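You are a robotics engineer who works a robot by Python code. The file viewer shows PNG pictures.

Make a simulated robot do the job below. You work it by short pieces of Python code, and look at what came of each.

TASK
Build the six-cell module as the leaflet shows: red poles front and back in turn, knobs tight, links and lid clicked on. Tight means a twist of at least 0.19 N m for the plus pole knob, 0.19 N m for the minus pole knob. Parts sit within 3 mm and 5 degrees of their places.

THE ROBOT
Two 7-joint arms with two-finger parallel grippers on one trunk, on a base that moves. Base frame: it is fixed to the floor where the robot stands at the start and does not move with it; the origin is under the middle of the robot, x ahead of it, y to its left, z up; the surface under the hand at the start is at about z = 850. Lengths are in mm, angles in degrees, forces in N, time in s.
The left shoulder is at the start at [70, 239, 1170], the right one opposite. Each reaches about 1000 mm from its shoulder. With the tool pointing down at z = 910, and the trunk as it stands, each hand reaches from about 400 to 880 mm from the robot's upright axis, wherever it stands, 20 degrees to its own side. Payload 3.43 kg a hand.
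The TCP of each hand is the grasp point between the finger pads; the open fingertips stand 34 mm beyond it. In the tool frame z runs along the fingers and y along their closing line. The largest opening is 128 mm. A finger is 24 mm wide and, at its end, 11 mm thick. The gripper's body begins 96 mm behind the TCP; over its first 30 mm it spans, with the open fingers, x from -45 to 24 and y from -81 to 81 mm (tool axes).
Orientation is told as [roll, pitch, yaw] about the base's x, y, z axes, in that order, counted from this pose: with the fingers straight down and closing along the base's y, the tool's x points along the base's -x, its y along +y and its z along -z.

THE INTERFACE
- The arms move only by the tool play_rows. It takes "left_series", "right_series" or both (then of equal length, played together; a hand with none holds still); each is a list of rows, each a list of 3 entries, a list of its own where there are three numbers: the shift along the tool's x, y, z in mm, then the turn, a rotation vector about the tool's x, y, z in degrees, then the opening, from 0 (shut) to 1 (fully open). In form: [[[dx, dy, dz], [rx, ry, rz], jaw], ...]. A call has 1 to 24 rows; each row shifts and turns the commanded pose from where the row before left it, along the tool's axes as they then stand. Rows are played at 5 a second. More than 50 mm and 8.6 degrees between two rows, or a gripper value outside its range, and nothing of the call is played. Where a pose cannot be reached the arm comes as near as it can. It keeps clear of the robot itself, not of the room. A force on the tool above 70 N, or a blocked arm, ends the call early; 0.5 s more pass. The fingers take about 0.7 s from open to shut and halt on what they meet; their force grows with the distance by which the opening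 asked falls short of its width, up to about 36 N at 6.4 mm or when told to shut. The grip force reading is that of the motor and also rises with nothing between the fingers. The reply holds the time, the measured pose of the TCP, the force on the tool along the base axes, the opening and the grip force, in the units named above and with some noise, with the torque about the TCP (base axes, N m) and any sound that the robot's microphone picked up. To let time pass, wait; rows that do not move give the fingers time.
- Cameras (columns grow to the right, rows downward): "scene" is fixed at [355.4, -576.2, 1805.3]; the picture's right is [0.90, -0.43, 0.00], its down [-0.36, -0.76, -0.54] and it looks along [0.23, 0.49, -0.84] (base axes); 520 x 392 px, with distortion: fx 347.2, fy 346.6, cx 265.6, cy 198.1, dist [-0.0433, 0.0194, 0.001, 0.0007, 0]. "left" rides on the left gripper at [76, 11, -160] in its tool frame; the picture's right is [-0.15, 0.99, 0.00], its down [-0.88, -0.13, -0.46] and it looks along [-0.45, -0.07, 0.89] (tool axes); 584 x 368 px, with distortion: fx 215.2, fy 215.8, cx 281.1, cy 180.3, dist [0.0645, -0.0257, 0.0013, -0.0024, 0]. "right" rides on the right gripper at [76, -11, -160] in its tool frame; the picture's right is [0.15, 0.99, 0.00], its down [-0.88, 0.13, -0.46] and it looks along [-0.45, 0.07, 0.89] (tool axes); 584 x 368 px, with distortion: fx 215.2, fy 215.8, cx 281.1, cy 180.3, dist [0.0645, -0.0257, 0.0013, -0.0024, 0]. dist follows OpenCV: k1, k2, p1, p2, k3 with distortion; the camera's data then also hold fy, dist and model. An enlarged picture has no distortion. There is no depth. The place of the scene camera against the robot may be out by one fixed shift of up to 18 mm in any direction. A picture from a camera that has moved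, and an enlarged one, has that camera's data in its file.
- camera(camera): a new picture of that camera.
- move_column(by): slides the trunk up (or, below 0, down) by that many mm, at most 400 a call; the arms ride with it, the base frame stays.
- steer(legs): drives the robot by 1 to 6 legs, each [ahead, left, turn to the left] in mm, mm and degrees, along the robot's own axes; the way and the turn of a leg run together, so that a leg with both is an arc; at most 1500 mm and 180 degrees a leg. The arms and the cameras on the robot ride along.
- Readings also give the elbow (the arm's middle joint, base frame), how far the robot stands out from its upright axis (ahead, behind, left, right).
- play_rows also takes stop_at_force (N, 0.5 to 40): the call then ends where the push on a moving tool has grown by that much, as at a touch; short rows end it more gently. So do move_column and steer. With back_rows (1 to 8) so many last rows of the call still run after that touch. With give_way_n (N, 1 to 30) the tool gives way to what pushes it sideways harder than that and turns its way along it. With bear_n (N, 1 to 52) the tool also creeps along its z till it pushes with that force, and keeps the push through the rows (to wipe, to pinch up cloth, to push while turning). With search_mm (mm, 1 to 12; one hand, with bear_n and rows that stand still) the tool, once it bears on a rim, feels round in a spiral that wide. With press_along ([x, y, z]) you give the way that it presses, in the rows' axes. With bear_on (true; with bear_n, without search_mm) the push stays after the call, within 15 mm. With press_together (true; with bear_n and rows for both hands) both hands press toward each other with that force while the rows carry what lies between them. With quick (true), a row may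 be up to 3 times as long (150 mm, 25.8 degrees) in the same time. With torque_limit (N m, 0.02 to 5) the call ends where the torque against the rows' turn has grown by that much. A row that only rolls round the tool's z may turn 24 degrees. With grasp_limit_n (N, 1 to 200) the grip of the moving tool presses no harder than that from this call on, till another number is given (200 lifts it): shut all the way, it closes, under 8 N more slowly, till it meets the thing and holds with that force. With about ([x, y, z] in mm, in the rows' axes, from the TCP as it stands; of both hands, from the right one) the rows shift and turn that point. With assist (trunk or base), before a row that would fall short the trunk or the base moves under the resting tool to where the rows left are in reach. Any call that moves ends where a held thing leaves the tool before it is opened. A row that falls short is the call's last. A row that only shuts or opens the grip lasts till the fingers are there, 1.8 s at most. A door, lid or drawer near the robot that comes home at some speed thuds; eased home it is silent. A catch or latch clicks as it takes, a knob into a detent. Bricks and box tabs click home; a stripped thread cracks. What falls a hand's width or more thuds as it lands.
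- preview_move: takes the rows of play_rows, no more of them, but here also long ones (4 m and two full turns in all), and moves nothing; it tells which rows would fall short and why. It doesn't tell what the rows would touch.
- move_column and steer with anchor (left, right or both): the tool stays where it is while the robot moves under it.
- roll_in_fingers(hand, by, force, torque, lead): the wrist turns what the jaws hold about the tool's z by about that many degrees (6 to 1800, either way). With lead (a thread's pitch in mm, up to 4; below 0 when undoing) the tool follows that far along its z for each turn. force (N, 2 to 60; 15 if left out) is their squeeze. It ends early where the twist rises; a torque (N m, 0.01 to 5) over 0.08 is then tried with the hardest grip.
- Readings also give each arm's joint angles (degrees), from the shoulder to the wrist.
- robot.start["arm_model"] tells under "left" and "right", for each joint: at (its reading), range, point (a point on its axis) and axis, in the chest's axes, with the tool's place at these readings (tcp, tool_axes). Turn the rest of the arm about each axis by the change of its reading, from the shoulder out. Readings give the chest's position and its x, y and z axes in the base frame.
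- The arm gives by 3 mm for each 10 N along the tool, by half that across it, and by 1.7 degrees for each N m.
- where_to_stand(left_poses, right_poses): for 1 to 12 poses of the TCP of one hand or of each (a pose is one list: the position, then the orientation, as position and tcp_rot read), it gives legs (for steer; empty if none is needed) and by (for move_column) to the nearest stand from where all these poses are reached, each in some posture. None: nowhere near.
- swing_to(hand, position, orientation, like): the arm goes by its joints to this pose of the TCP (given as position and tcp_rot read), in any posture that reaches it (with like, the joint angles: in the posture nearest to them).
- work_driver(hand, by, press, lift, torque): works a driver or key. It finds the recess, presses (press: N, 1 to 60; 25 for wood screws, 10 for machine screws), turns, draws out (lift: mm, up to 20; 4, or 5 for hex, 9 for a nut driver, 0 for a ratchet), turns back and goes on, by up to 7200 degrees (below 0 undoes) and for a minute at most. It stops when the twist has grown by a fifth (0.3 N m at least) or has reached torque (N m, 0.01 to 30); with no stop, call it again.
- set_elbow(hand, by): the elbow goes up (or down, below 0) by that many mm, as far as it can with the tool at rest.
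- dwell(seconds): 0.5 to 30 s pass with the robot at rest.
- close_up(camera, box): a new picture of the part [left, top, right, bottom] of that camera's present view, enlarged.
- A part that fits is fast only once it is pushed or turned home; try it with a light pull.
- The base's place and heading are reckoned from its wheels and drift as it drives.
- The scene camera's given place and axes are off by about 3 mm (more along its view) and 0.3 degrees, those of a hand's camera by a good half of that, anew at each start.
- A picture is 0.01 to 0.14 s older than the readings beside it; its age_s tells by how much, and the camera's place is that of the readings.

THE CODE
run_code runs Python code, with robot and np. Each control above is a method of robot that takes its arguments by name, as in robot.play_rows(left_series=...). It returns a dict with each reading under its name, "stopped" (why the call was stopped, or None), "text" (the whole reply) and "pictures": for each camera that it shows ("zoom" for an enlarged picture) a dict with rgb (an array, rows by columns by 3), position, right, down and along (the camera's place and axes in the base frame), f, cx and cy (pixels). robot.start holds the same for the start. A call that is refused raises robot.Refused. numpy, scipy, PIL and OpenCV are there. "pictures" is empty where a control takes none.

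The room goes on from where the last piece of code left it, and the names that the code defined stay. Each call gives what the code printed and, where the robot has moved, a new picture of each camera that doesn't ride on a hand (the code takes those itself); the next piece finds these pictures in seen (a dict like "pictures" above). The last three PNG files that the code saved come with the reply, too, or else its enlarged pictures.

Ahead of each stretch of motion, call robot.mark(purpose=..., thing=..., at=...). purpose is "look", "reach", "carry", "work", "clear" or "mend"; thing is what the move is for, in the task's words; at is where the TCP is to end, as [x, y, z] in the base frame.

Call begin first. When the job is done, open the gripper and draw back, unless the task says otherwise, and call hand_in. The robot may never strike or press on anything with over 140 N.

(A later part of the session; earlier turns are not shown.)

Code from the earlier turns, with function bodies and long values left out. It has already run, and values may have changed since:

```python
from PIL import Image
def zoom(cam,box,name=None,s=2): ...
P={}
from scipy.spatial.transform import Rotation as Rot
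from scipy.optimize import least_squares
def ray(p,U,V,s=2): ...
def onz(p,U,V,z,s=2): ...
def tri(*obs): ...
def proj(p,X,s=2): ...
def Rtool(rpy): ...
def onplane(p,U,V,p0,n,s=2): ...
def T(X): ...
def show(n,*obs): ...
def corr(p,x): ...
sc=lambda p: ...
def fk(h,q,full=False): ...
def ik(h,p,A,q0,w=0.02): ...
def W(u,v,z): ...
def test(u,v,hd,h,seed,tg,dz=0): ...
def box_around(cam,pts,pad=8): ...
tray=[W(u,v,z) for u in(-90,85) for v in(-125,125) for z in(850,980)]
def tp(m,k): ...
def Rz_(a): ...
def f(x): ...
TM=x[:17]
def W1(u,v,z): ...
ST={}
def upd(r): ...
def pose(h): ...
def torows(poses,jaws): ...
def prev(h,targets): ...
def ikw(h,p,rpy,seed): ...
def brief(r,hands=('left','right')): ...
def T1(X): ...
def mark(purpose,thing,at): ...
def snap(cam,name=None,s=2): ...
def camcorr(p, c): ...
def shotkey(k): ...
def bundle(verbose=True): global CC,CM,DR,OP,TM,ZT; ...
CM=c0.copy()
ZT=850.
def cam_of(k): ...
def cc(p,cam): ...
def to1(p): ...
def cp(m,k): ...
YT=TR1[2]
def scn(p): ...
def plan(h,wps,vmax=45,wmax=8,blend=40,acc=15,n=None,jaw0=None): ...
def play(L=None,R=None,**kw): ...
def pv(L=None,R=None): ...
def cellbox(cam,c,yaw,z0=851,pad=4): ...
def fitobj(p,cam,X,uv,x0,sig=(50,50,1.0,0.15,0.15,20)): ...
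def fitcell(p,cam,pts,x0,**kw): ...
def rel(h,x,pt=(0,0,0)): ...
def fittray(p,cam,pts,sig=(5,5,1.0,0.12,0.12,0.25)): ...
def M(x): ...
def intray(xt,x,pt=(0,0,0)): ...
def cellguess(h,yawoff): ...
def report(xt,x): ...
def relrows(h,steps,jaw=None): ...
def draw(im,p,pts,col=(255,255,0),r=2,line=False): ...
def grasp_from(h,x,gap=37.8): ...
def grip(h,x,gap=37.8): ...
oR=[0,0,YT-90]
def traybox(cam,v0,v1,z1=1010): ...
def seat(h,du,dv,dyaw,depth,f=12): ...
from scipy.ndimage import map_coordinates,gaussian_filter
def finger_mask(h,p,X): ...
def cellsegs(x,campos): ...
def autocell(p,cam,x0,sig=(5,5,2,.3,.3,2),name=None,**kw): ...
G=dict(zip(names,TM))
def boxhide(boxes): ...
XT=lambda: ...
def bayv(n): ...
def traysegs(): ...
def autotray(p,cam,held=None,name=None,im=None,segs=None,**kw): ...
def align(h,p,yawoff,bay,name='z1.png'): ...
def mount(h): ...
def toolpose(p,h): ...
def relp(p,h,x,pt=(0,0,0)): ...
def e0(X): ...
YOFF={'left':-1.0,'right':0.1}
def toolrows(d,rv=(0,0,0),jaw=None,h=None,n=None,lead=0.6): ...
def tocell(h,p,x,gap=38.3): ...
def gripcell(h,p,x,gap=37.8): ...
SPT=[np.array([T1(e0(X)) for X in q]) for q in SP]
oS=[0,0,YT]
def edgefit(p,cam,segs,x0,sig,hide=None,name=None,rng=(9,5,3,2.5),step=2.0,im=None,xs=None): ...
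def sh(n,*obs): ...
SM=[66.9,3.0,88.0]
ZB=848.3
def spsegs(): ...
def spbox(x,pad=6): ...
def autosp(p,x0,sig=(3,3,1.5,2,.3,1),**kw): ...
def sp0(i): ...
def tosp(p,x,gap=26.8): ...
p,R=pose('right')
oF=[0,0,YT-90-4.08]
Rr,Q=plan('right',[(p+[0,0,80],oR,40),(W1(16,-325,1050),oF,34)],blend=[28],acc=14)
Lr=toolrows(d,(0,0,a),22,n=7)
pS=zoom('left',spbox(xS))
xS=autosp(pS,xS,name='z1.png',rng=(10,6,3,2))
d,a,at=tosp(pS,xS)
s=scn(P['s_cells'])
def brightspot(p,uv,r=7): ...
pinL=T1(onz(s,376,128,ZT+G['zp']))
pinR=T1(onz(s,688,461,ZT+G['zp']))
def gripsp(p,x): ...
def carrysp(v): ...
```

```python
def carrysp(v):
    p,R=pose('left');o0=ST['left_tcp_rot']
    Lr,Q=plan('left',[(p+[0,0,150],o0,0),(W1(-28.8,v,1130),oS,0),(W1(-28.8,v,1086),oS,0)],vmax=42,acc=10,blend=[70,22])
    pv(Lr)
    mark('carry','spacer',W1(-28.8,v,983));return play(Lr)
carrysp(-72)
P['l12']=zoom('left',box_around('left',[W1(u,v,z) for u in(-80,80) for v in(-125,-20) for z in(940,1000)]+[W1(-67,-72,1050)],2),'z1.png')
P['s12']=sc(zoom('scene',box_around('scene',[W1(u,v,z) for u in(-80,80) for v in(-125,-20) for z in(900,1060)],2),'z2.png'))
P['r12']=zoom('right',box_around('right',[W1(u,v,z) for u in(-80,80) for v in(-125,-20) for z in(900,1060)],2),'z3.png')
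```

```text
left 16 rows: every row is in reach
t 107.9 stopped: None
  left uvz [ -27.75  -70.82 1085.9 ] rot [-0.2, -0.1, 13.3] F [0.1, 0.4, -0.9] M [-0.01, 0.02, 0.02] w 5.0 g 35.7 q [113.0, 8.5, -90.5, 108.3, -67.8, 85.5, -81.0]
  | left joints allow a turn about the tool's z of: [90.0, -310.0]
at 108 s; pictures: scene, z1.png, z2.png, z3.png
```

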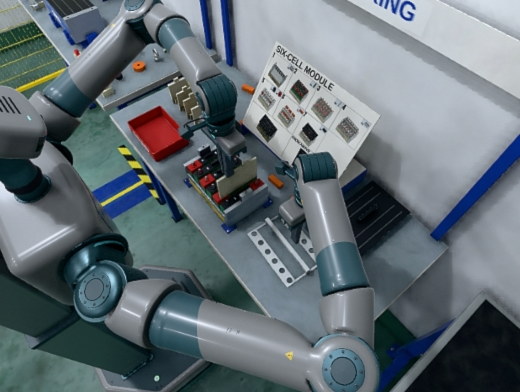

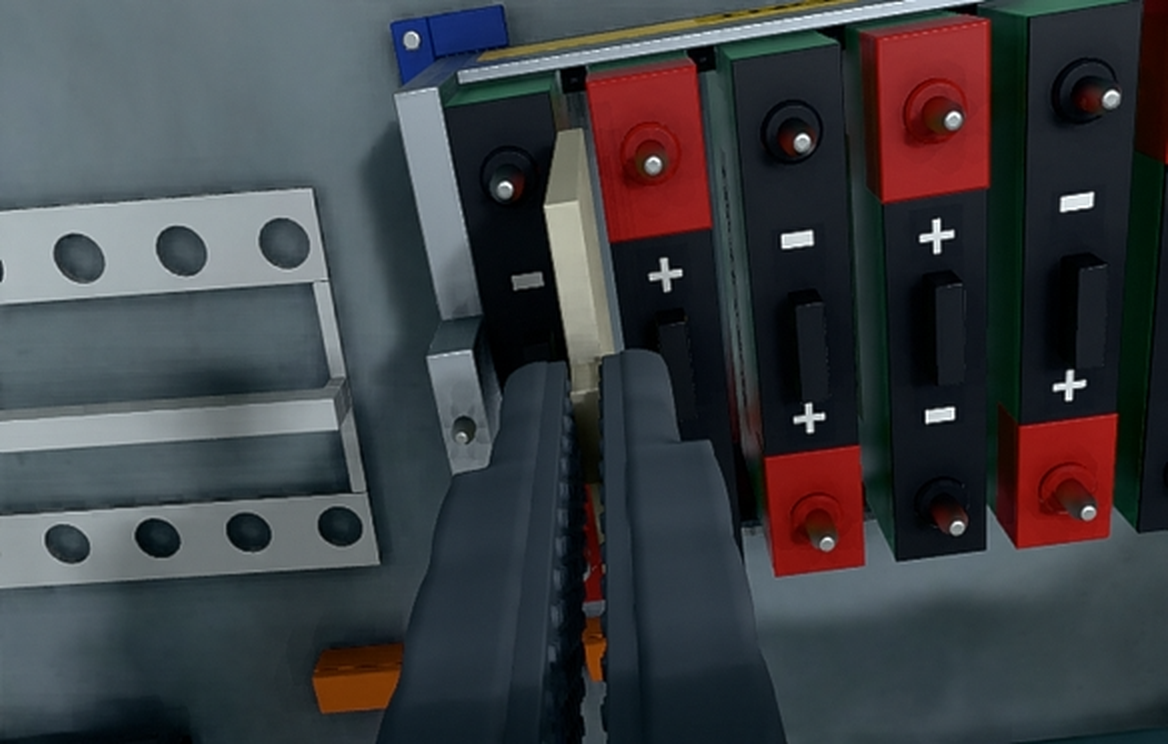

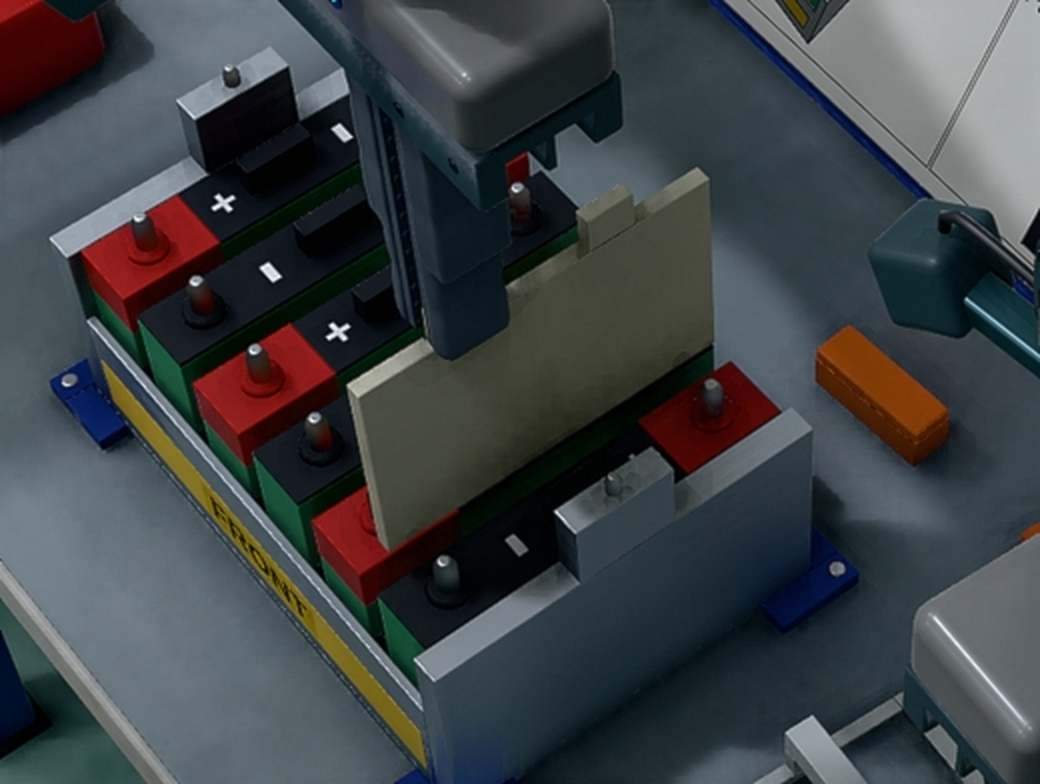

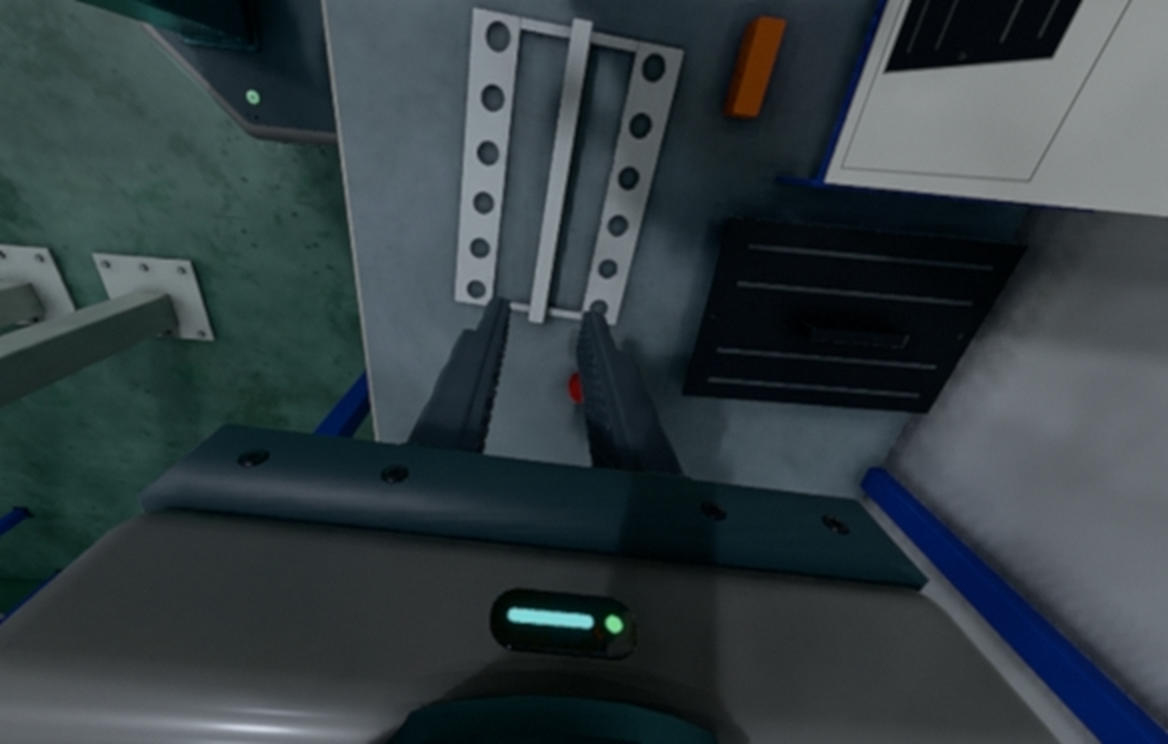

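```python
ZS=110.3
STUD={'1f':(-54.5,89.8),'1b':(55.4,90.2),'2f':(-54.4,54.3),'2b':(55.5,54.5),'3f':(-55.1,17.8),'3b':(54.8,18.5),'4f':(-55.3,-17.6),'4b':(54.5,-17.4),'5f':(-55.35,-53.6),'5b':(54.45,-53.5),'6f':(-55.0,-89.6),'6b':(54.8,-89.3)}
def tipspot(p,uv,r):
    I=gaussian_filter(p['rgb'].astype(float).min(2),.6);u,v=(np.array(uv)+.5)/2-.5;y,x=np.mgrid[:I.shape[0],:I.shape[1]]
    w=np.where(((x-u)**2+(y-v)**2)<=(r/2)**2,I,0);k=np.unravel_index(w.argmax(),w.shape)
    from scipy.ndimage import label
    lb,_=label(w>0.8*w.max());m=lb==lb[k];return (np.array([x[m].mean(),y[m].mean()])+.5)*2-.5,w.max(),m.sum()
def regstuds(p,cam,use=None,hide=None,name=None,x0=None):
    q=cc(p,cam);x=XT() if x0 is None else x0;H,Wd=p['rgb'].shape[:2];pts={}
    for it,rm in enumerate((5,3)):
        pts={}
        for n,(u,v) in STUD.items():
            if use and n not in use:continue
            X=(M(x)@[u,v,ZS]+x[:3])[None];uv=proj(q,X)[0]
            if not(15<uv[0]<2*Wd-15 and 15<uv[1]<2*H-15) or finger_mask(cam,q,X)[0] or (hide and hide(q,X)[0]):continue
            sc_=2*q['f']/((X[0]-q['position'])@q['along']);b,mx,ar=tipspot(p,uv,rm*sc_)
            if mx>90 and 0.8<ar/(sc_/2)**2<22:pts[n]=b
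        x=fitobj(p,cam,[(*STUD[n],ZS) for n in pts],list(pts.values()),XT(),(5,5,2,.12,.12,.3))
    print(list(pts))
    if name:
        im=np.array(Image.fromarray(np.clip((p['rgb']/255.)**0.7*255,0,255).astype('uint8')).resize((Wd*2,H*2),Image.LANCZOS))
        draw(im,q,[M(x)@[*STUD[n],ZS]+x[:3] for n in pts],(255,0,255),2);Image.fromarray(im).save(name);edgefit.im=im
    return x
def reg(p,cam,xt):
    """the picture with its camera re-expressed so that the tray stands at its nominal place"""
    q=cc(p,cam) if cam!='scene' else scn(p);R=M(XT())@M(xt).T;q=dict(q);q['position']=R@(np.array(q['position'])-xt[:3])+XT()[:3]
    for k in('right','down','along'):q[k]=R@np.array(q[k])
    return q
p=P['l12'];xt=regstuds(p,'left',use=['6f','5f','4f','3f','2f','4b','3b','2b'],name='z1.png');print(T1(xt[:3]),xt[3:])
ql=reg(p,'left',xt)
xs=fitobj(P['s12'],'scene',[(*STUD[n],ZS) for n in['1f','2f','3f','4f','6f','6b']]+[tp(TM,n) for n in['p L','s L f','s R b','w R f i','w R f o','w R b i','w R b o','w L f o']],[(141,217),(196,281),(255,349),(314,417),(445,561),(712,384),(230,68),(69,381),(838,569),(415,657),(434,678),(793,409),(813,427),(51,238)],XT(),(3,3,1,.05,.05,.1));print(T1(xs[:3]),xs[3:])
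qs=reg(P['s12'],'scene',xs)
hl,hw,H=SM
obs=[(ql,(-hl,-hw,0),(559,131)),(ql,(-hl,hw,0),(583,129)),(ql,(-hl,-hw,H),(544,205)),(ql,(-hl,hw,H),(577,202)),(qs,(-hl,hw,H),(347,385)),(qs,(-hl,-hw,H),(358,396)),(qs,(-hl,-hw,0),(388,549)),(qs,(hl,-hw,H),(709,178)),(qs,(hl,hw,H),(697,167)),(qs,(hl,-hw,0),(713,341))]
f=lambda x:np.concatenate([proj(q,M(x)@np.array(X)+x[:3])[0]-uv for q,X,uv in obs])
x=least_squares(f,np.r_[W1(0,-72,957),0,0,YT]).x;print(f(x))
for n,X in[('front bottom',(-hl,0,0)),('back bottom',(hl,0,0)),('front top',(-hl,0,H)),('back top',(hl,0,H))]:print(n,T1(M(x)@np.array(X)+x[:3]))
t,R=toolpose(p,'left');xg=np.r_[t+R@[-28.8,-1,129.4],0,0,ST['left_tcp_rot'][2]]
x2=edgefit(p,'left',[s for s in spsegs() if s[0][0]<-40],xg,(2,1,1.5,1,.7,.4),step=1.5,name='z1.png',im=edgefit.im,rng=(8,5,3,2))
for n,X in[('front bottom',(-hl,0,0)),('back bottom',(hl,0,0)),('front top',(-hl,0,H)),('back top',(hl,0,H))]:print(n,intray(xt,x2,X)+[0,0,ZT])
```

```text
fit rms 0.8 max 2.2    fit rms 0.8 max 2.2 ['2f', '2b', '3f', '3b', '4f', '4b', '5f', '6f']
[  0.41  -2.18 849.16] [-0.01  0.04 13.52]
   fit rms 1.3 max 3.8 [  0.16  -0.38 850.4 ] [-0.  -0.  13.5]
[ 1.19 -2.36  1.75 -4.22 -0.74 -0.93  0.57 -3.16  2.88 -2.41  3.42 -0.71  3.52  3.18  1.98 -2.64  2.11 -3.19  2.1  -0.09]
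front bottom [-65.06 -71.87 957.25]
back bottom [ 68.74 -71.51 957.61]
front top [ -65.3   -72.06 1045.24]
back top [  68.5   -71.7  1045.61]
   edges 117, med 0.27 px, in 97% front bottom [-64.95 -72.29 958.85]
back bottom [ 68.85 -72.57 959.61]
front top [ -65.45  -72.02 1046.85]
back top [  68.35  -72.3  1047.6 ]
at 108 s; pictures: z1.png
```

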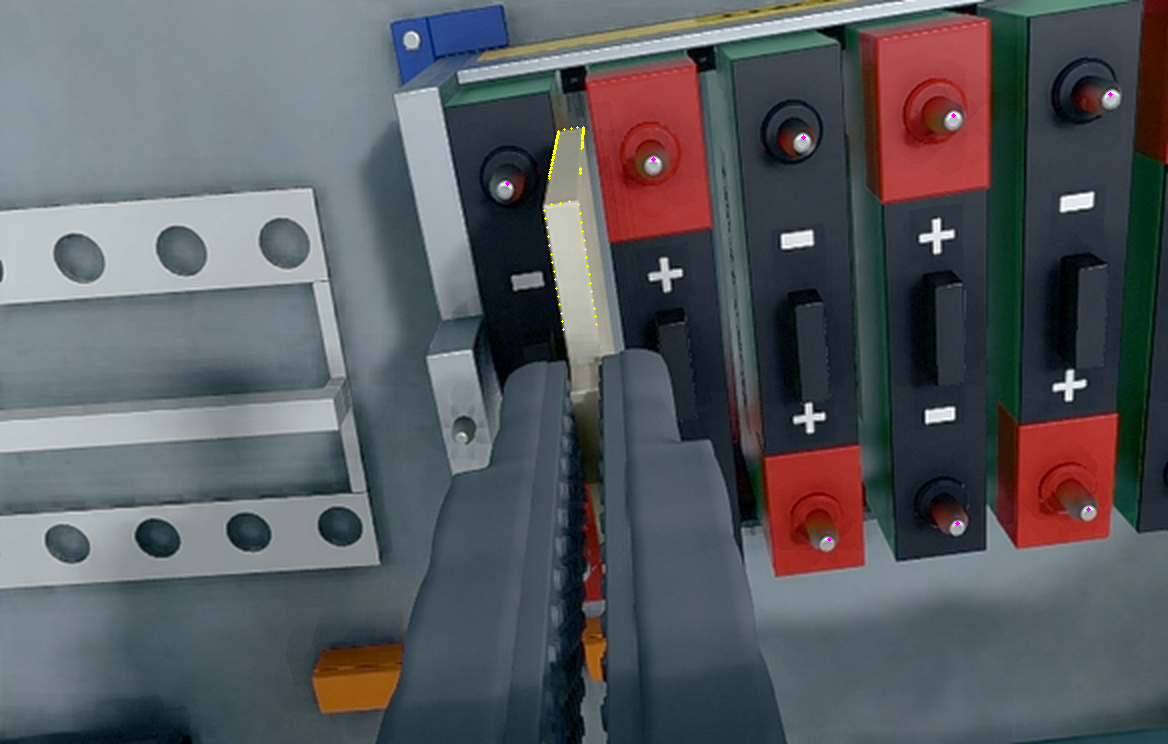

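```python
def tipspot(p,uv,r):
    I=gaussian_filter(p['rgb'].astype(float).min(2),.5);u,v=(np.array(uv)+.5)/2-.5;y,x=np.mgrid[:I.shape[0],:I.shape[1]]
    w=np.where(((x-u)**2+(y-v)**2)<=(r/2)**2,I,0);k=np.unravel_index(w.argmax(),w.shape)
    from scipy.ndimage import label
    lb,_=label(w>0.62*w.max());m=lb==lb[k];return (np.array([x[m].mean(),y[m].mean()])+.5)*2-.5,w.max(),m.sum()
for uv in [(505,188),(653,164),(802,143),(953,120),(1110,99),(827,543),(957,527),(1087,513)]: print(tipspot(P['l12'],uv,14)[0]-uv,end=' ')
def seatsp(du,dv,dyaw,depth,f=5):
    st=[(du*.5,dv*.5,-2,dyaw*.5),(du*.5,dv*.5,-3,dyaw*.5)];left=depth-5-3
    n=int(np.ceil(left/6.5));st+=[(0,0,-left/n)]*n+[(0,0,-2)]+[(0,0,-1.2)]*4
    z0=ST['left_position'][2]
    r=play(L=relrows('left',st),stop_at_force=f);print('sank',z0-ST['left_position'][2],'of',depth);return r
mark('carry','spacer',W1(-28.8,-71.5,983))
seatsp(-1.1,0.5,0,104.5)
P['l13']=zoom('left',box_around('left',[W1(u,v,z) for u in(-85,30) for v in(-125,-20) for z in(930,960)],2),'z1.png')
P['s13']=sc(zoom('scene',box_around('scene',[W1(u,v,z) for u in(-80,80) for v in(-125,-20) for z in(920,980)],2),'z2.png'))
```

```text
[ 0.88 -3.19] [ 0.58 -0.5 ] [ 0.33 -2.79] [-0.08 -1.71] [ 0.83 -1.69] [-0.06 -3.39] [ 0.5  -2.83] [ 1.5  -4.33] t 113.8 stopped: stopped in row 22 (left hand): the force on the tool changed by as much as was asked; the commanded pose now lies on the row's line, as far along as the tool got
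  left uvz [-30.48 -71.5  983.2 ] rot [-0.2, -0.1, 13.3] F [1.2, -0.6, -0.4] M [-0.03, -0.04, 0.03] w 5.0 g 36.1 q [105.1, 7.6, -97.7, 112.9, -78.7, 78.9, -76.6]
  | left joints allow a turn about the tool's z of: [90.0, -290.0]
  | stopped in row 22 (left hand): the force on the tool changed by as much as was asked; the commanded pose now lies on the row's line, as far along as the tool got
sank 102.70000000000005 of 104.5
at 114 s; pictures: scene, z1.png, z2.png
```

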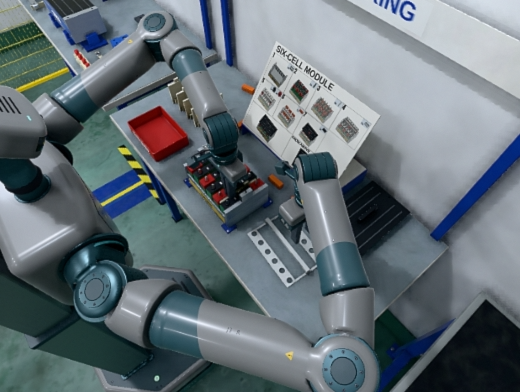

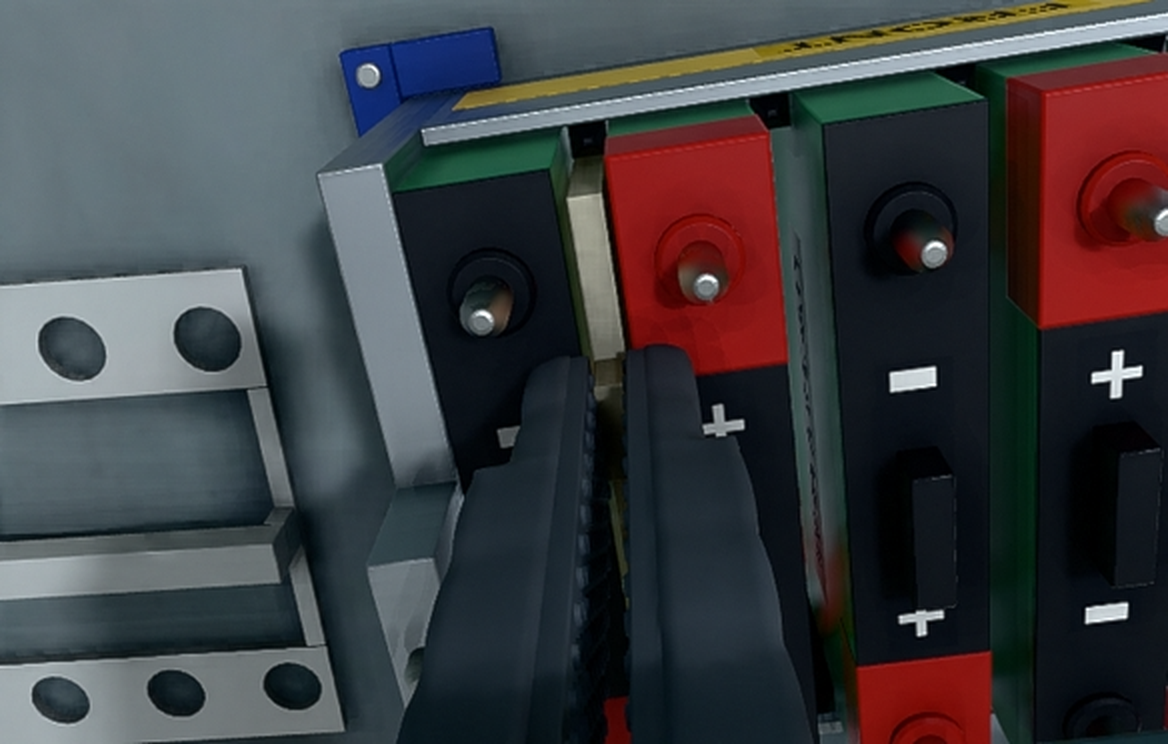

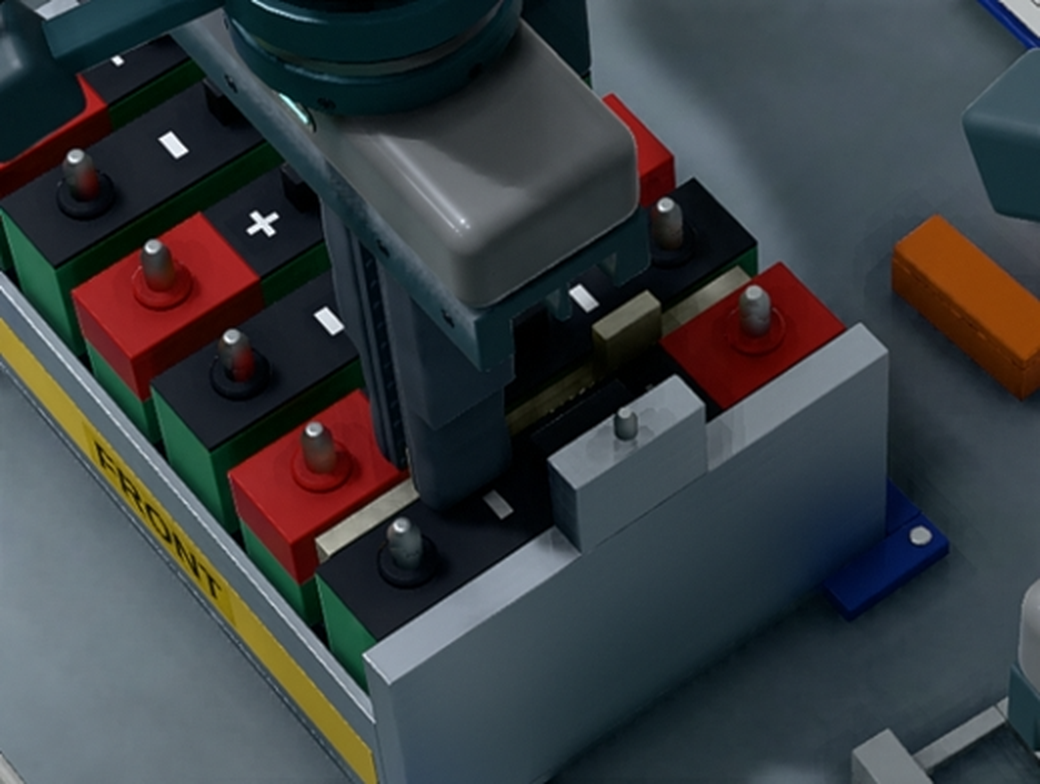

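```python
from scipy.ndimage import label
def signs():
    out={}
    for n in range(1,7):
        f,b=np.array(STUD[f'{n}f']),np.array(STUD[f'{n}b']);pl,mi=(f,b) if n%2 else (b,f);c=(f+b)/2;e=(mi-pl)/np.linalg.norm(mi-pl)
        out[f'{n}+']=np.r_[c-23.3*e,ZS-CM[4]+.4];out[f'{n}-']=np.r_[c+27.55*e,ZS-CM[4]+.4]
    return out
SIGN=signs()
def regsigns(p,cam,skip=(),name=None):
    q=cc(p,cam);x=XT();H,Wd=p['rgb'].shape[:2];I=gaussian_filter(p['rgb'].astype(float).min(2),.5)
    for rm in(10,8):
        pts={}
        for n,Xm in SIGN.items():
            if n in skip:continue
            X=(M(x)@Xm+x[:3])[None];uv=proj(q,X,1)[0];sc_=q['f']/((X[0]-q['position'])@q['along'])
            if not(8<uv[0]<Wd-8 and 8<uv[1]<H-8) or finger_mask(cam,q,X+Rz_(YT)@[0,4,0])[0] or finger_mask(cam,q,X-Rz_(YT)@[0,4,0])[0]:continue
            y,xx=np.mgrid[:H,:Wd];m=((xx-uv[0])**2+(y-uv[1])**2)<=(rm*sc_)**2;w=np.where(m,I,0)
            th=(np.percentile(I[m],97)+np.percentile(I[m],30))/2;lb,nl=label(w>th);best=None
            for k in range(1,nl+1):
                mk=lb==k;ar=mk.sum()/sc_**2;c=np.array([xx[mk].mean(),y[mk].mean()]);dd=np.linalg.norm(c-uv)/sc_
                if 17<ar<48 and dd<rm-4.5 and (best is None or dd<best[0]):best=(dd,c)
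            if best:pts[n]=(best[1]+.5)*2-.5
        x=fitobj(p,cam,[SIGN[n] for n in pts],list(pts.values()),XT(),(5,5,1.5,.12,.12,.3))
    print(list(pts))
    if name:
        im=np.array(Image.fromarray(np.clip((p['rgb']/255.)**0.7*255,0,255).astype('uint8')).resize((Wd*2,H*2),Image.LANCZOS))
        draw(im,q,[M(x)@SIGN[n]+x[:3] for n in pts]+[M(x)@[*STUD[n],ZS]+x[:3] for n in STUD],(255,0,255),2);Image.fromarray(im).save(name);edgefit.im=im
    return x
xt=regsigns(P['l12'],'left',name='z2.png');print(T1(xt[:3]),xt[3:])
def nextsp(i):
    mark('clear','spacer',pose('left')[0]+[0,0,60])
    play(L=[[[0,0,0],[0,0,0],14/128]])
    p,R=pose('left');x=sp0(i);g=x[:3]+M(x)@[-28.8,0,0];g[2]=1030;oo=[0,0,x[5]]
    Lr,Q=plan('left',[(p+[0,0,68],oS,14),(g+Rz_(YT)@[-8,-25,16],oo,22),(g,oo,22)],blend=[25,25],acc=15)
    mark('reach','spacer',g-[0,0,52]);play(Lr)
    p=zoom('left',spbox(x));x=autosp(p,x,name='z1.png',rng=(12,8,5,3,2));print(x,tosp(p,x));return p,x
pS,xS=nextsp(1)
```

```text
Traceback (most recent call last):
  File "code64", line 30, in <module>
    xt=regsigns(P['l12'],'left',name='z2.png');print(T1(xt[:3]),xt[3:])
  File "code64", line 24, in regsigns
    x=fitobj(p,cam,[SIGN[n] for n in pts],list(pts.values()),XT(),(5,5,1.5,.12,.12,.3))
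  File "code29", line 8, in fitobj
    s=least_squares(f,x0,loss='soft_l1');e=f(s.x)[:-6]*1.3
  File "code29", line 7, in f
    return np.r_[(proj(p,X@R.T+x[:3])-uv).ravel()/1.3,(x-x0)/np.array(sig)]
                         ~^~~~
ValueError: matmul: Input operand 1 has a mismatch in its core dimension 0, with gufunc signature (n?,k),(k,m?)->(n?,m?) (size 3 is different from 0)
at 114 s; pictures: none, as the robot has not moved
```

```python
def finger_mask(h,p,X):
    tp_,R=toolpose(p,h);o=R.T@(np.array(p['position'])-tp_);Xt=(np.atleast_2d(X)-tp_)@R;w=ST[h+'_width']/2
    t=np.linspace(0.05,1,160)[None,:,None];S_=o+(Xt[:,None,:]-o)*t
    x,y,z=S_[...,0],np.abs(S_[...,1]),S_[...,2]
    hit=(np.abs(x)<14.5)&(y>w-2.5)&(y<w+np.where(z<-8,19,13))&(z<38.5)
    hit|=(x<30)&(x>-48)&(y<85)&(z<-88)
    return hit.any(1)
xt=regsigns(P['l12'],'left',name='z2.png');print(T1(xt[:3]),xt[3:])
def nextsp(i):
    mark('clear','spacer',pose('left')[0]+[0,0,60])
    play(L=[[[0,0,0],[0,0,0],14/128]])
    p,R=pose('left');x=sp0(i);g=x[:3]+M(x)@[-28.8,0,0];g[2]=1030;oo=[0,0,x[5]]
    Lr,Q=plan('left',[(p+[0,0,68],oS,14),(g+Rz_(YT)@[-8,-25,16],oo,22),(g,oo,22)],blend=[25,25],acc=15)
    mark('reach','spacer',g-[0,0,52]);play(Lr)
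    p=zoom('left',spbox(x));x=autosp(p,x,name='z1.png',rng=(12,8,5,3,2));print(x,tosp(p,x));return p,x
pS,xS=nextsp(1)
```

```text
fit rms 0.8 max 1.6    fit rms 0.8 max 1.7 ['2+', '2-', '3+', '3-', '4+', '4-', '5+', '6-']
[  1.25  -2.82 850.52] [-0.02  0.   13.64]
t 114.4 stopped: None
  left uvz [-30.24 -71.76 983.3 ] rot [-0.2, -0.1, 13.3] F [-1.0, 0.0, -0.1] M [0.0, -0.01, -0.02] w 14.0 g 0.0 q [105.1, 7.5, -97.7, 112.7, -78.6, 78.9, -76.7]
  | left joints allow a turn about the tool's z of: [90.0, -290.0]
t 118.4 stopped: None
  left uvz [ 117.24  314.29 1029.3 ] rot [-0.1, 0.1, 13.1] F [0.0, -0.2, 0.1] M [0.01, -0.01, 0.04] w 22.0 g 0.1 q [105.9, 51.9, -97.6, 102.8, -79.4, 92.6, -129.5]
  | left joints allow a turn about the tool's z of: [40.0, -310.0]
   edges 214, med 0.25 px, in 99% [594.08 394.   847.91  -2.09  -0.4   13.45] (array([ 1.82,  1.64, 51.76]), np.float64(-0.21426617887595967), array([565.04, 388.39, 977.03]))
at 118 s; pictures: scene, z2.png, z1.png
```

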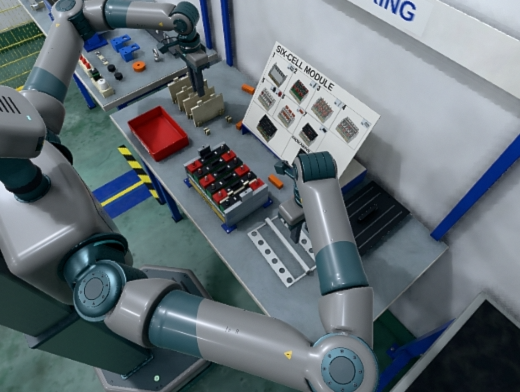

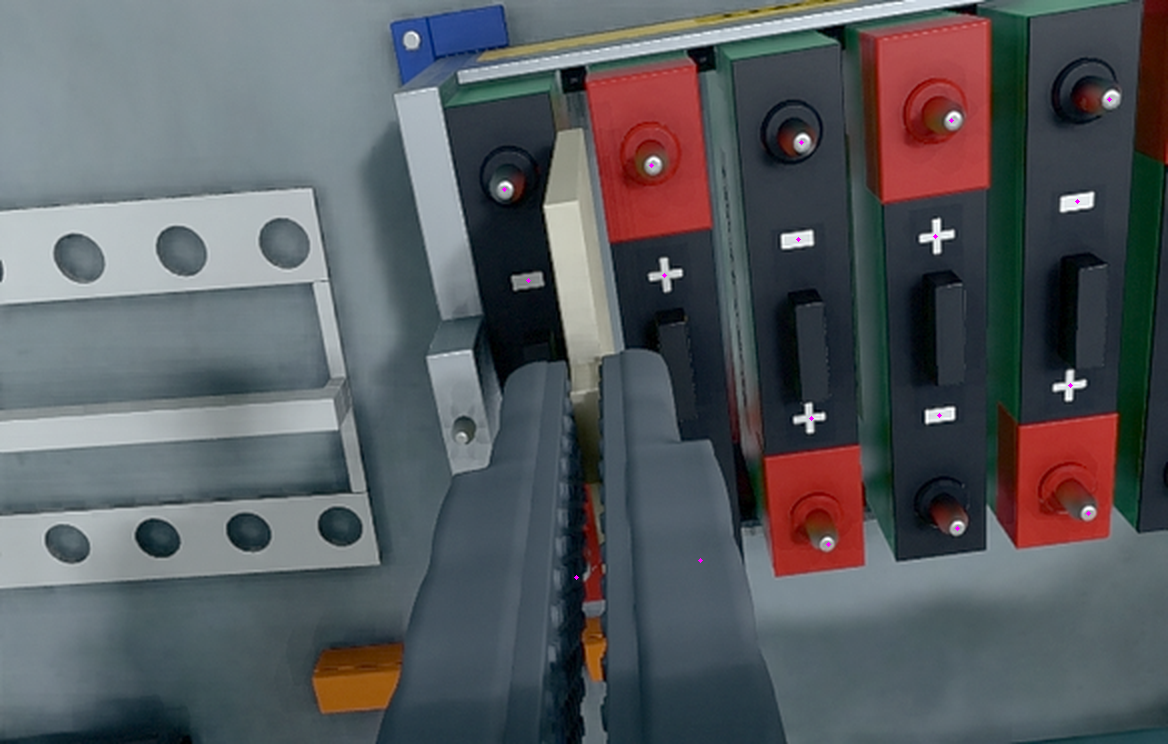

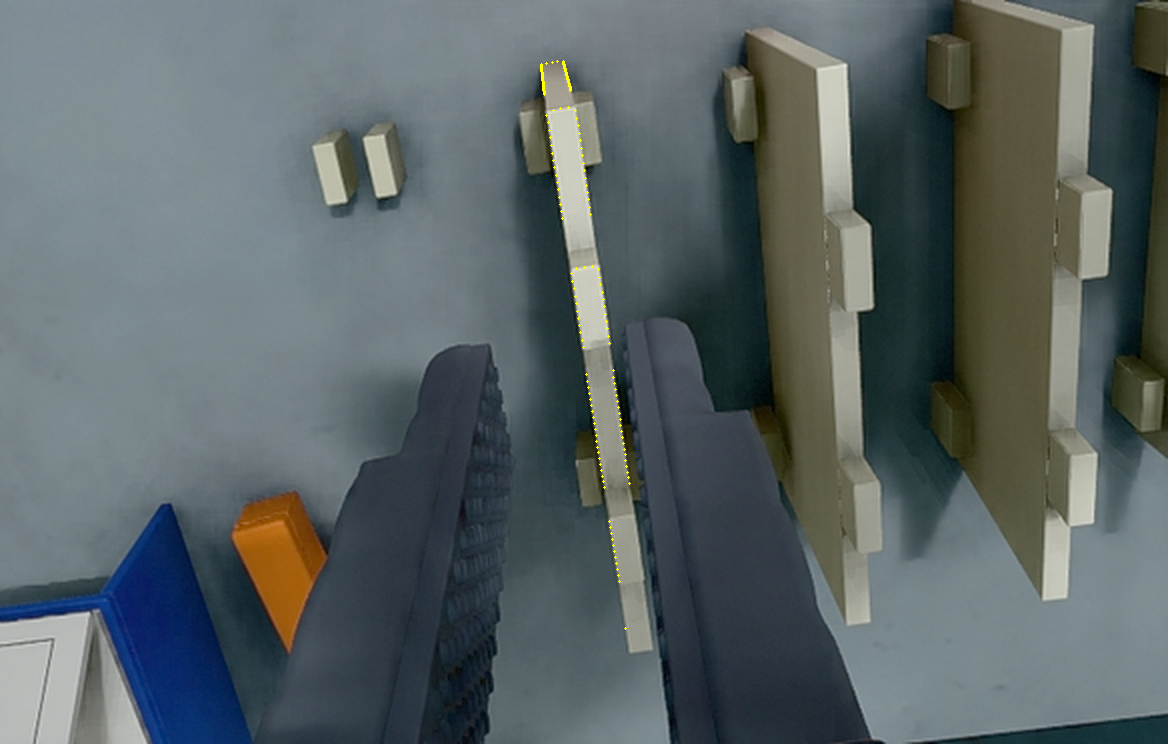

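```python
def gapv(n): return np.mean([STUD[f'{k}{e}'][1] for k in(n,n+1) for e in'fb'])
def picksp(p,x,n):
    d,a,at=tosp(p,x);mark('reach','spacer',at);play(L=toolrows(d,(0,0,a),22,n=6))
    p=zoom('left',spbox(x));x=autosp(p,x,rng=(10,6,3,2));d,a,at=tosp(p,x);print(d,a)
    assert np.abs(d).max()<3
    gripsp(p,x);assert 4<ST['left_width']<6.5
    carrysp(gapv(n));return meassp(n)
def meassp(n):
    v=gapv(n);p=zoom('left',box_around('left',[W1(u,v+dv,z) for u in(-80,80) for dv in(-60,60) for z in(940,1000)]+[W1(-67,v,1050)],2));P['lsp']=p
    xt=regsigns(p,'left',name='z1.png')
    t,R=toolpose(p,'left');xg=np.r_[t+R@[-28.8,-1,129.4],0,0,np.degrees(np.arctan2(R[1,1],R[0,1]))-90]
    x2=edgefit(p,'left',[s for s in spsegs() if s[0][0]<-40],xg,(2,1,1.,1,.5,.25),step=1.5,name='z1.png',im=edgefit.im,rng=(8,5,3,2))
    Q=np.array([intray(xt,x2,X)+[0,0,ZT] for X in[(-hl,0,0),(hl,0,0),(-hl,0,H),(hl,0,H)]]);print('\n',Q)
    c=Q[:2].mean(0)*.75+Q[2:].mean(0)*.25;out=(-c[0],v-c[1],-np.degrees((Q[1,1]-Q[0,1])/134),Q[:2,2].mean()-854.5);print('correction',np.array(out));return out
cor=picksp(pS,xS,4)
```

```text
t 120.0 stopped: None
  left uvz [114.44 315.06 976.3 ] rot [-0.1, 0.1, 13.1] F [0.5, -0.3, 0.9] M [0.05, -0.03, 0.02] w 22.0 g 0.1 q [101.3, 52.7, -99.5, 104.8, -83.5, 87.7, -128.6]
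  | left joints allow a turn about the tool's z of: [40.0, -300.0]
   edges 203, med 0.25 px, in 96% [-0.7   1.08 -0.34] -0.2860016767817797
t 120.6 stopped: None
  left uvz [115.67 315.9  976.4 ] rot [-0.2, 0.2, 13.6] F [0.1, -0.6, 0.8] M [-0.02, -0.03, -0.05] w 5.2 g 35.6 q [101.3, 52.7, -99.5, 104.6, -83.4, 87.7, -128.5]
  | left joints allow a turn about the tool's z of: [40.0, -300.0]
left 17 rows: every row is in reach
t 124.6 stopped: None
  left uvz [ -27.18  -36.71 1085.8 ] rot [0.1, 0.1, 13.6] F [-0.3, 0.3, -1.4] M [-0.01, 0.04, -0.03] w 5.2 g 36.4 q [114.5, 13.0, -92.5, 112.1, -66.8, 84.2, -82.1]
  | left joints allow a turn about the tool's z of: [90.0, -310.0]
   fit rms 0.7 max 1.6    fit rms 0.8 max 1.6 ['1+', '1-', '2+', '2-', '3+', '3-', '4-', '5+', '6-']
   edges 120, med 0.18 px, in 92% 
 [[ -64.61  -36.29  956.34]
 [  69.19  -35.74  956.8 ]
 [ -64.91  -36.88 1044.34]
 [  68.89  -36.33 1044.8 ]]
correction [ -2.21   0.64  -0.24 102.07]
at 125 s; pictures: scene, z1.png
```

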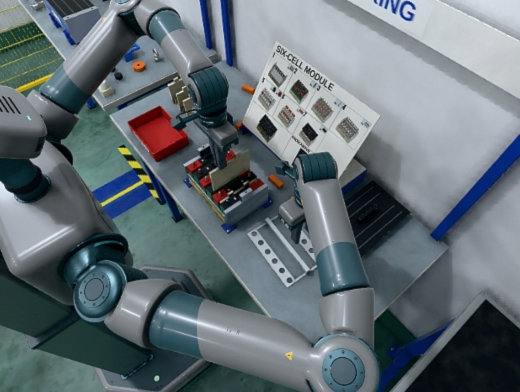

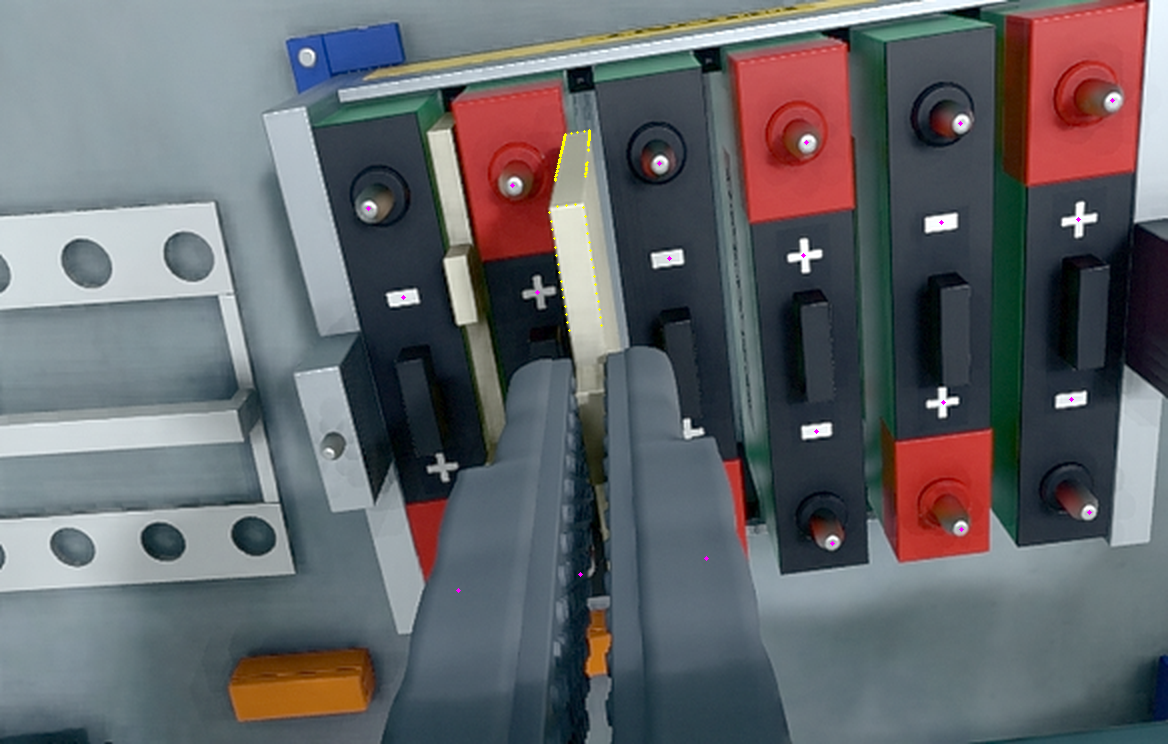

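```python
def putsp(n,cor):
    mark('carry','spacer',W1(-28.8,gapv(n),983));z0=ST['left_position'][2]
    seatsp(*cor)
    P['sl']=sc(zoom('scene',box_around('scene',[W1(u,v,z) for u in(-80,80) for v in(-110,110) for z in(920,980)],2),'z2.png'))
    return abs(z0-ST['left_position'][2]-cor[3])<3.5
if putsp(4,cor):
    pS,xS=nextsp(2)
```

```text
t 129.9 stopped: None
  left uvz [-29.42 -35.76 982.2 ] rot [0.1, 0.0, 13.8] F [1.7, -0.3, 4.2] M [0.0, 0.04, 0.04] w 5.2 g 36.7 q [106.8, 11.9, -100.2, 116.6, -78.2, 77.0, -77.6]
  | left joints allow a turn about the tool's z of: [90.0, -300.0]
sank 103.59999999999991 of 102.069914714883
t 131.8 stopped: None
  left uvz [-29.82 -35.26 981.7 ] rot [0.1, 0.2, 13.7] F [1.0, 0.3, 0.0] M [0.0, -0.01, 0.02] w 14.2 g 0.0 q [106.7, 12.0, -100.2, 116.5, -78.0, 77.1, -77.8]
  | left joints allow a turn about the tool's z of: [90.0, -300.0]
t 136.1 stopped: None
  left uvz [ 119.01  366.72 1028.5 ] rot [-0.1, -0.6, 13.2] F [0.1, 0.6, -0.2] M [-0.01, 0.01, 0.03] w 21.9 g 0.0 q [108.0, 56.6, -100.8, 101.0, -80.0, 91.8, -136.4]
  | left joints allow a turn about the tool's z of: [30.0, -310.0]
   edges 196, med 0.24 px, in 98% [580.93 447.07 847.69  -2.07  -0.23  13.44] (array([ 4.01,  3.08, 50.75]), np.float64(-0.23068585422959131), array([551.96, 441.45, 976.91]))
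at 136 s; pictures: scene, z2.png, z1.png
```

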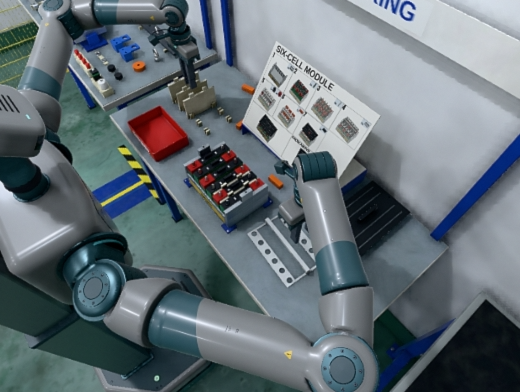

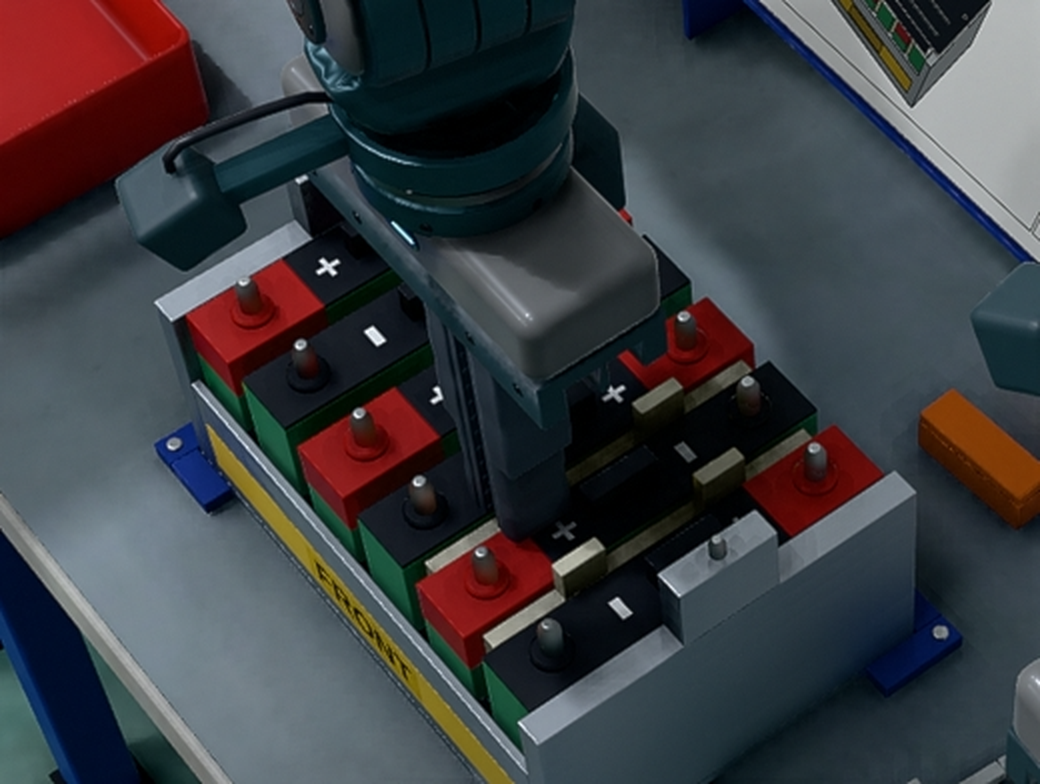

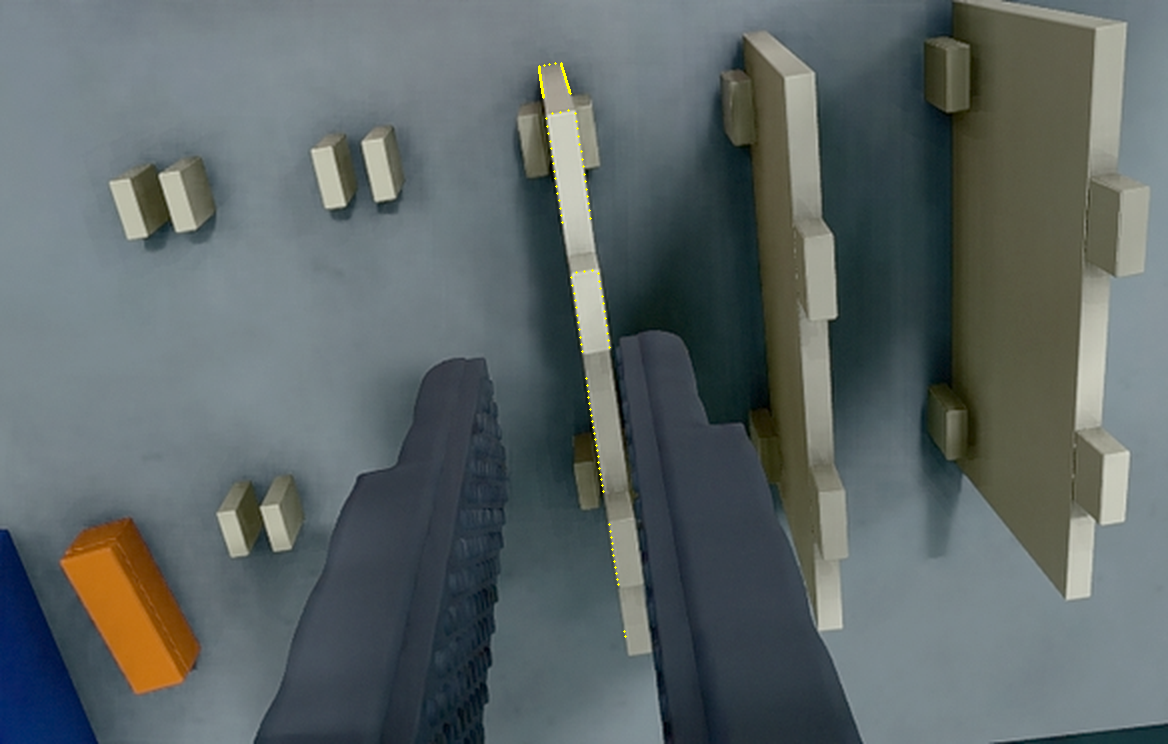

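```python
def sp0(i):
    c=SPT[i].mean(0);d=SPT[i][2:].mean(0)-SPT[i][:2].mean(0);s=1 if i==3 else -1
    return np.r_[W1(c[0]+.5,c[1]+3.1*s,ZB),2.05*s,0,YT+np.degrees(np.arctan2(d[1],d[0]))]
def line_to(p,h,tgt,Rt,jaw,n=None,lead=0.6):
    """rows from the pose at which picture p was taken to the pose (tgt,Rt); sideways part and turn come first"""
    t,R=toolpose(p,h);d=tgt-t;az=Rt[:,2];dz=az*(d@az);dl=d-dz;rv=Rot.from_matrix(Rt@R.T).as_rotvec()
    n=n or int(max(2,np.ceil(abs(d@az)/11)+1));k=np.arange(n);w=np.minimum(k+1,n-k).clip(max=2).astype(float);s=np.r_[0,np.cumsum(w/w.sum())];l=np.clip(s/lead,0,1)
    return torows([(t+dz*a+dl*b,Rot.from_rotvec(rv*b).as_matrix()@R) for a,b in zip(s,l)],[jaw/128]*n)
def sptarget(x,gap=26.8):
    y=x.copy();y[3:5]=0
    top=x[:3]+M(x)@[-28.8,0,SM[2]+14.6];up=y[:3]+M(y)@[-28.8,0.3*-np.sign(x[3]),SM[2]+14.6];ev_=M(y)[:,1]
    X=top+ev_*((up-top)@ev_);Rt=Rtool([0,0,x[5]]);return X-Rt@[0,YOFF['left'],gap],Rt
def picksp(p,x,n):
    at,Rt=sptarget(x);mark('reach','spacer',at);play(L=line_to(p,'left',at,Rt,22,n=6))
    p=zoom('left',spbox(x));x=autosp(p,x,rng=(10,6,3,2));d,a,at=tosp(p,x);print(d,a)
    assert np.abs(d).max()<3
    gripsp(p,x);assert 4<ST['left_width']<6.5
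    carrysp(gapv(n));return meassp(n)
cor=picksp(pS,xS,3)
```

```text
t 137.7 stopped: None
  left uvz [115.49 372.61 977.7 ] rot [-0.1, 0.5, 13.6] F [-0.7, 0.6, -0.2] M [0.03, 0.01, -0.04] w 21.9 g 0.0 q [103.8, 57.4, -102.9, 102.2, -82.9, 87.4, -135.8]
  | left joints allow a turn about the tool's z of: [30.0, -310.0]
   edges 203, med 0.24 px, in 100% [-0.57 -0.22  1.14] 0.16880071056593238
t 138.4 stopped: None
  left uvz [114.84 372.04 977.3 ] rot [0.0, 0.3, 13.2] F [-0.9, 0.1, 0.0] M [-0.02, -0.01, 0.03] w 5.1 g 35.8 q [103.7, 57.3, -102.8, 102.0, -82.9, 87.3, -136.4]
  | left joints allow a turn about the tool's z of: [30.0, -310.0]
left 17 rows: every row is in reach
t 142.7 stopped: None
  left uvz [ -27.95   -2.59 1085.5 ] rot [0.2, -0.1, 13.8] F [-0.4, 0.3, -1.4] M [-0.02, 0.04, 0.03] w 5.1 g 36.2 q [117.2, 17.3, -95.9, 115.7, -65.7, 81.6, -84.3]
  | left joints allow a turn about the tool's z of: [90.0, -310.0]
   fit rms 0.7 max 1.3    fit rms 0.7 max 1.4 ['1+', '1-', '2+', '2-', '3+', '4-', '5+', '6+', '6-']
   edges 128, med 0.32 px, in 90% 
 [[ -63.49   -2.06  955.2 ]
 [  70.3    -1.41  956.52]
 [ -64.36   -2.66 1043.19]
 [  69.43   -2.02 1044.52]]
correction [ -3.19   2.21  -0.28 101.36]
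at 143 s; pictures: scene, z1.png
```

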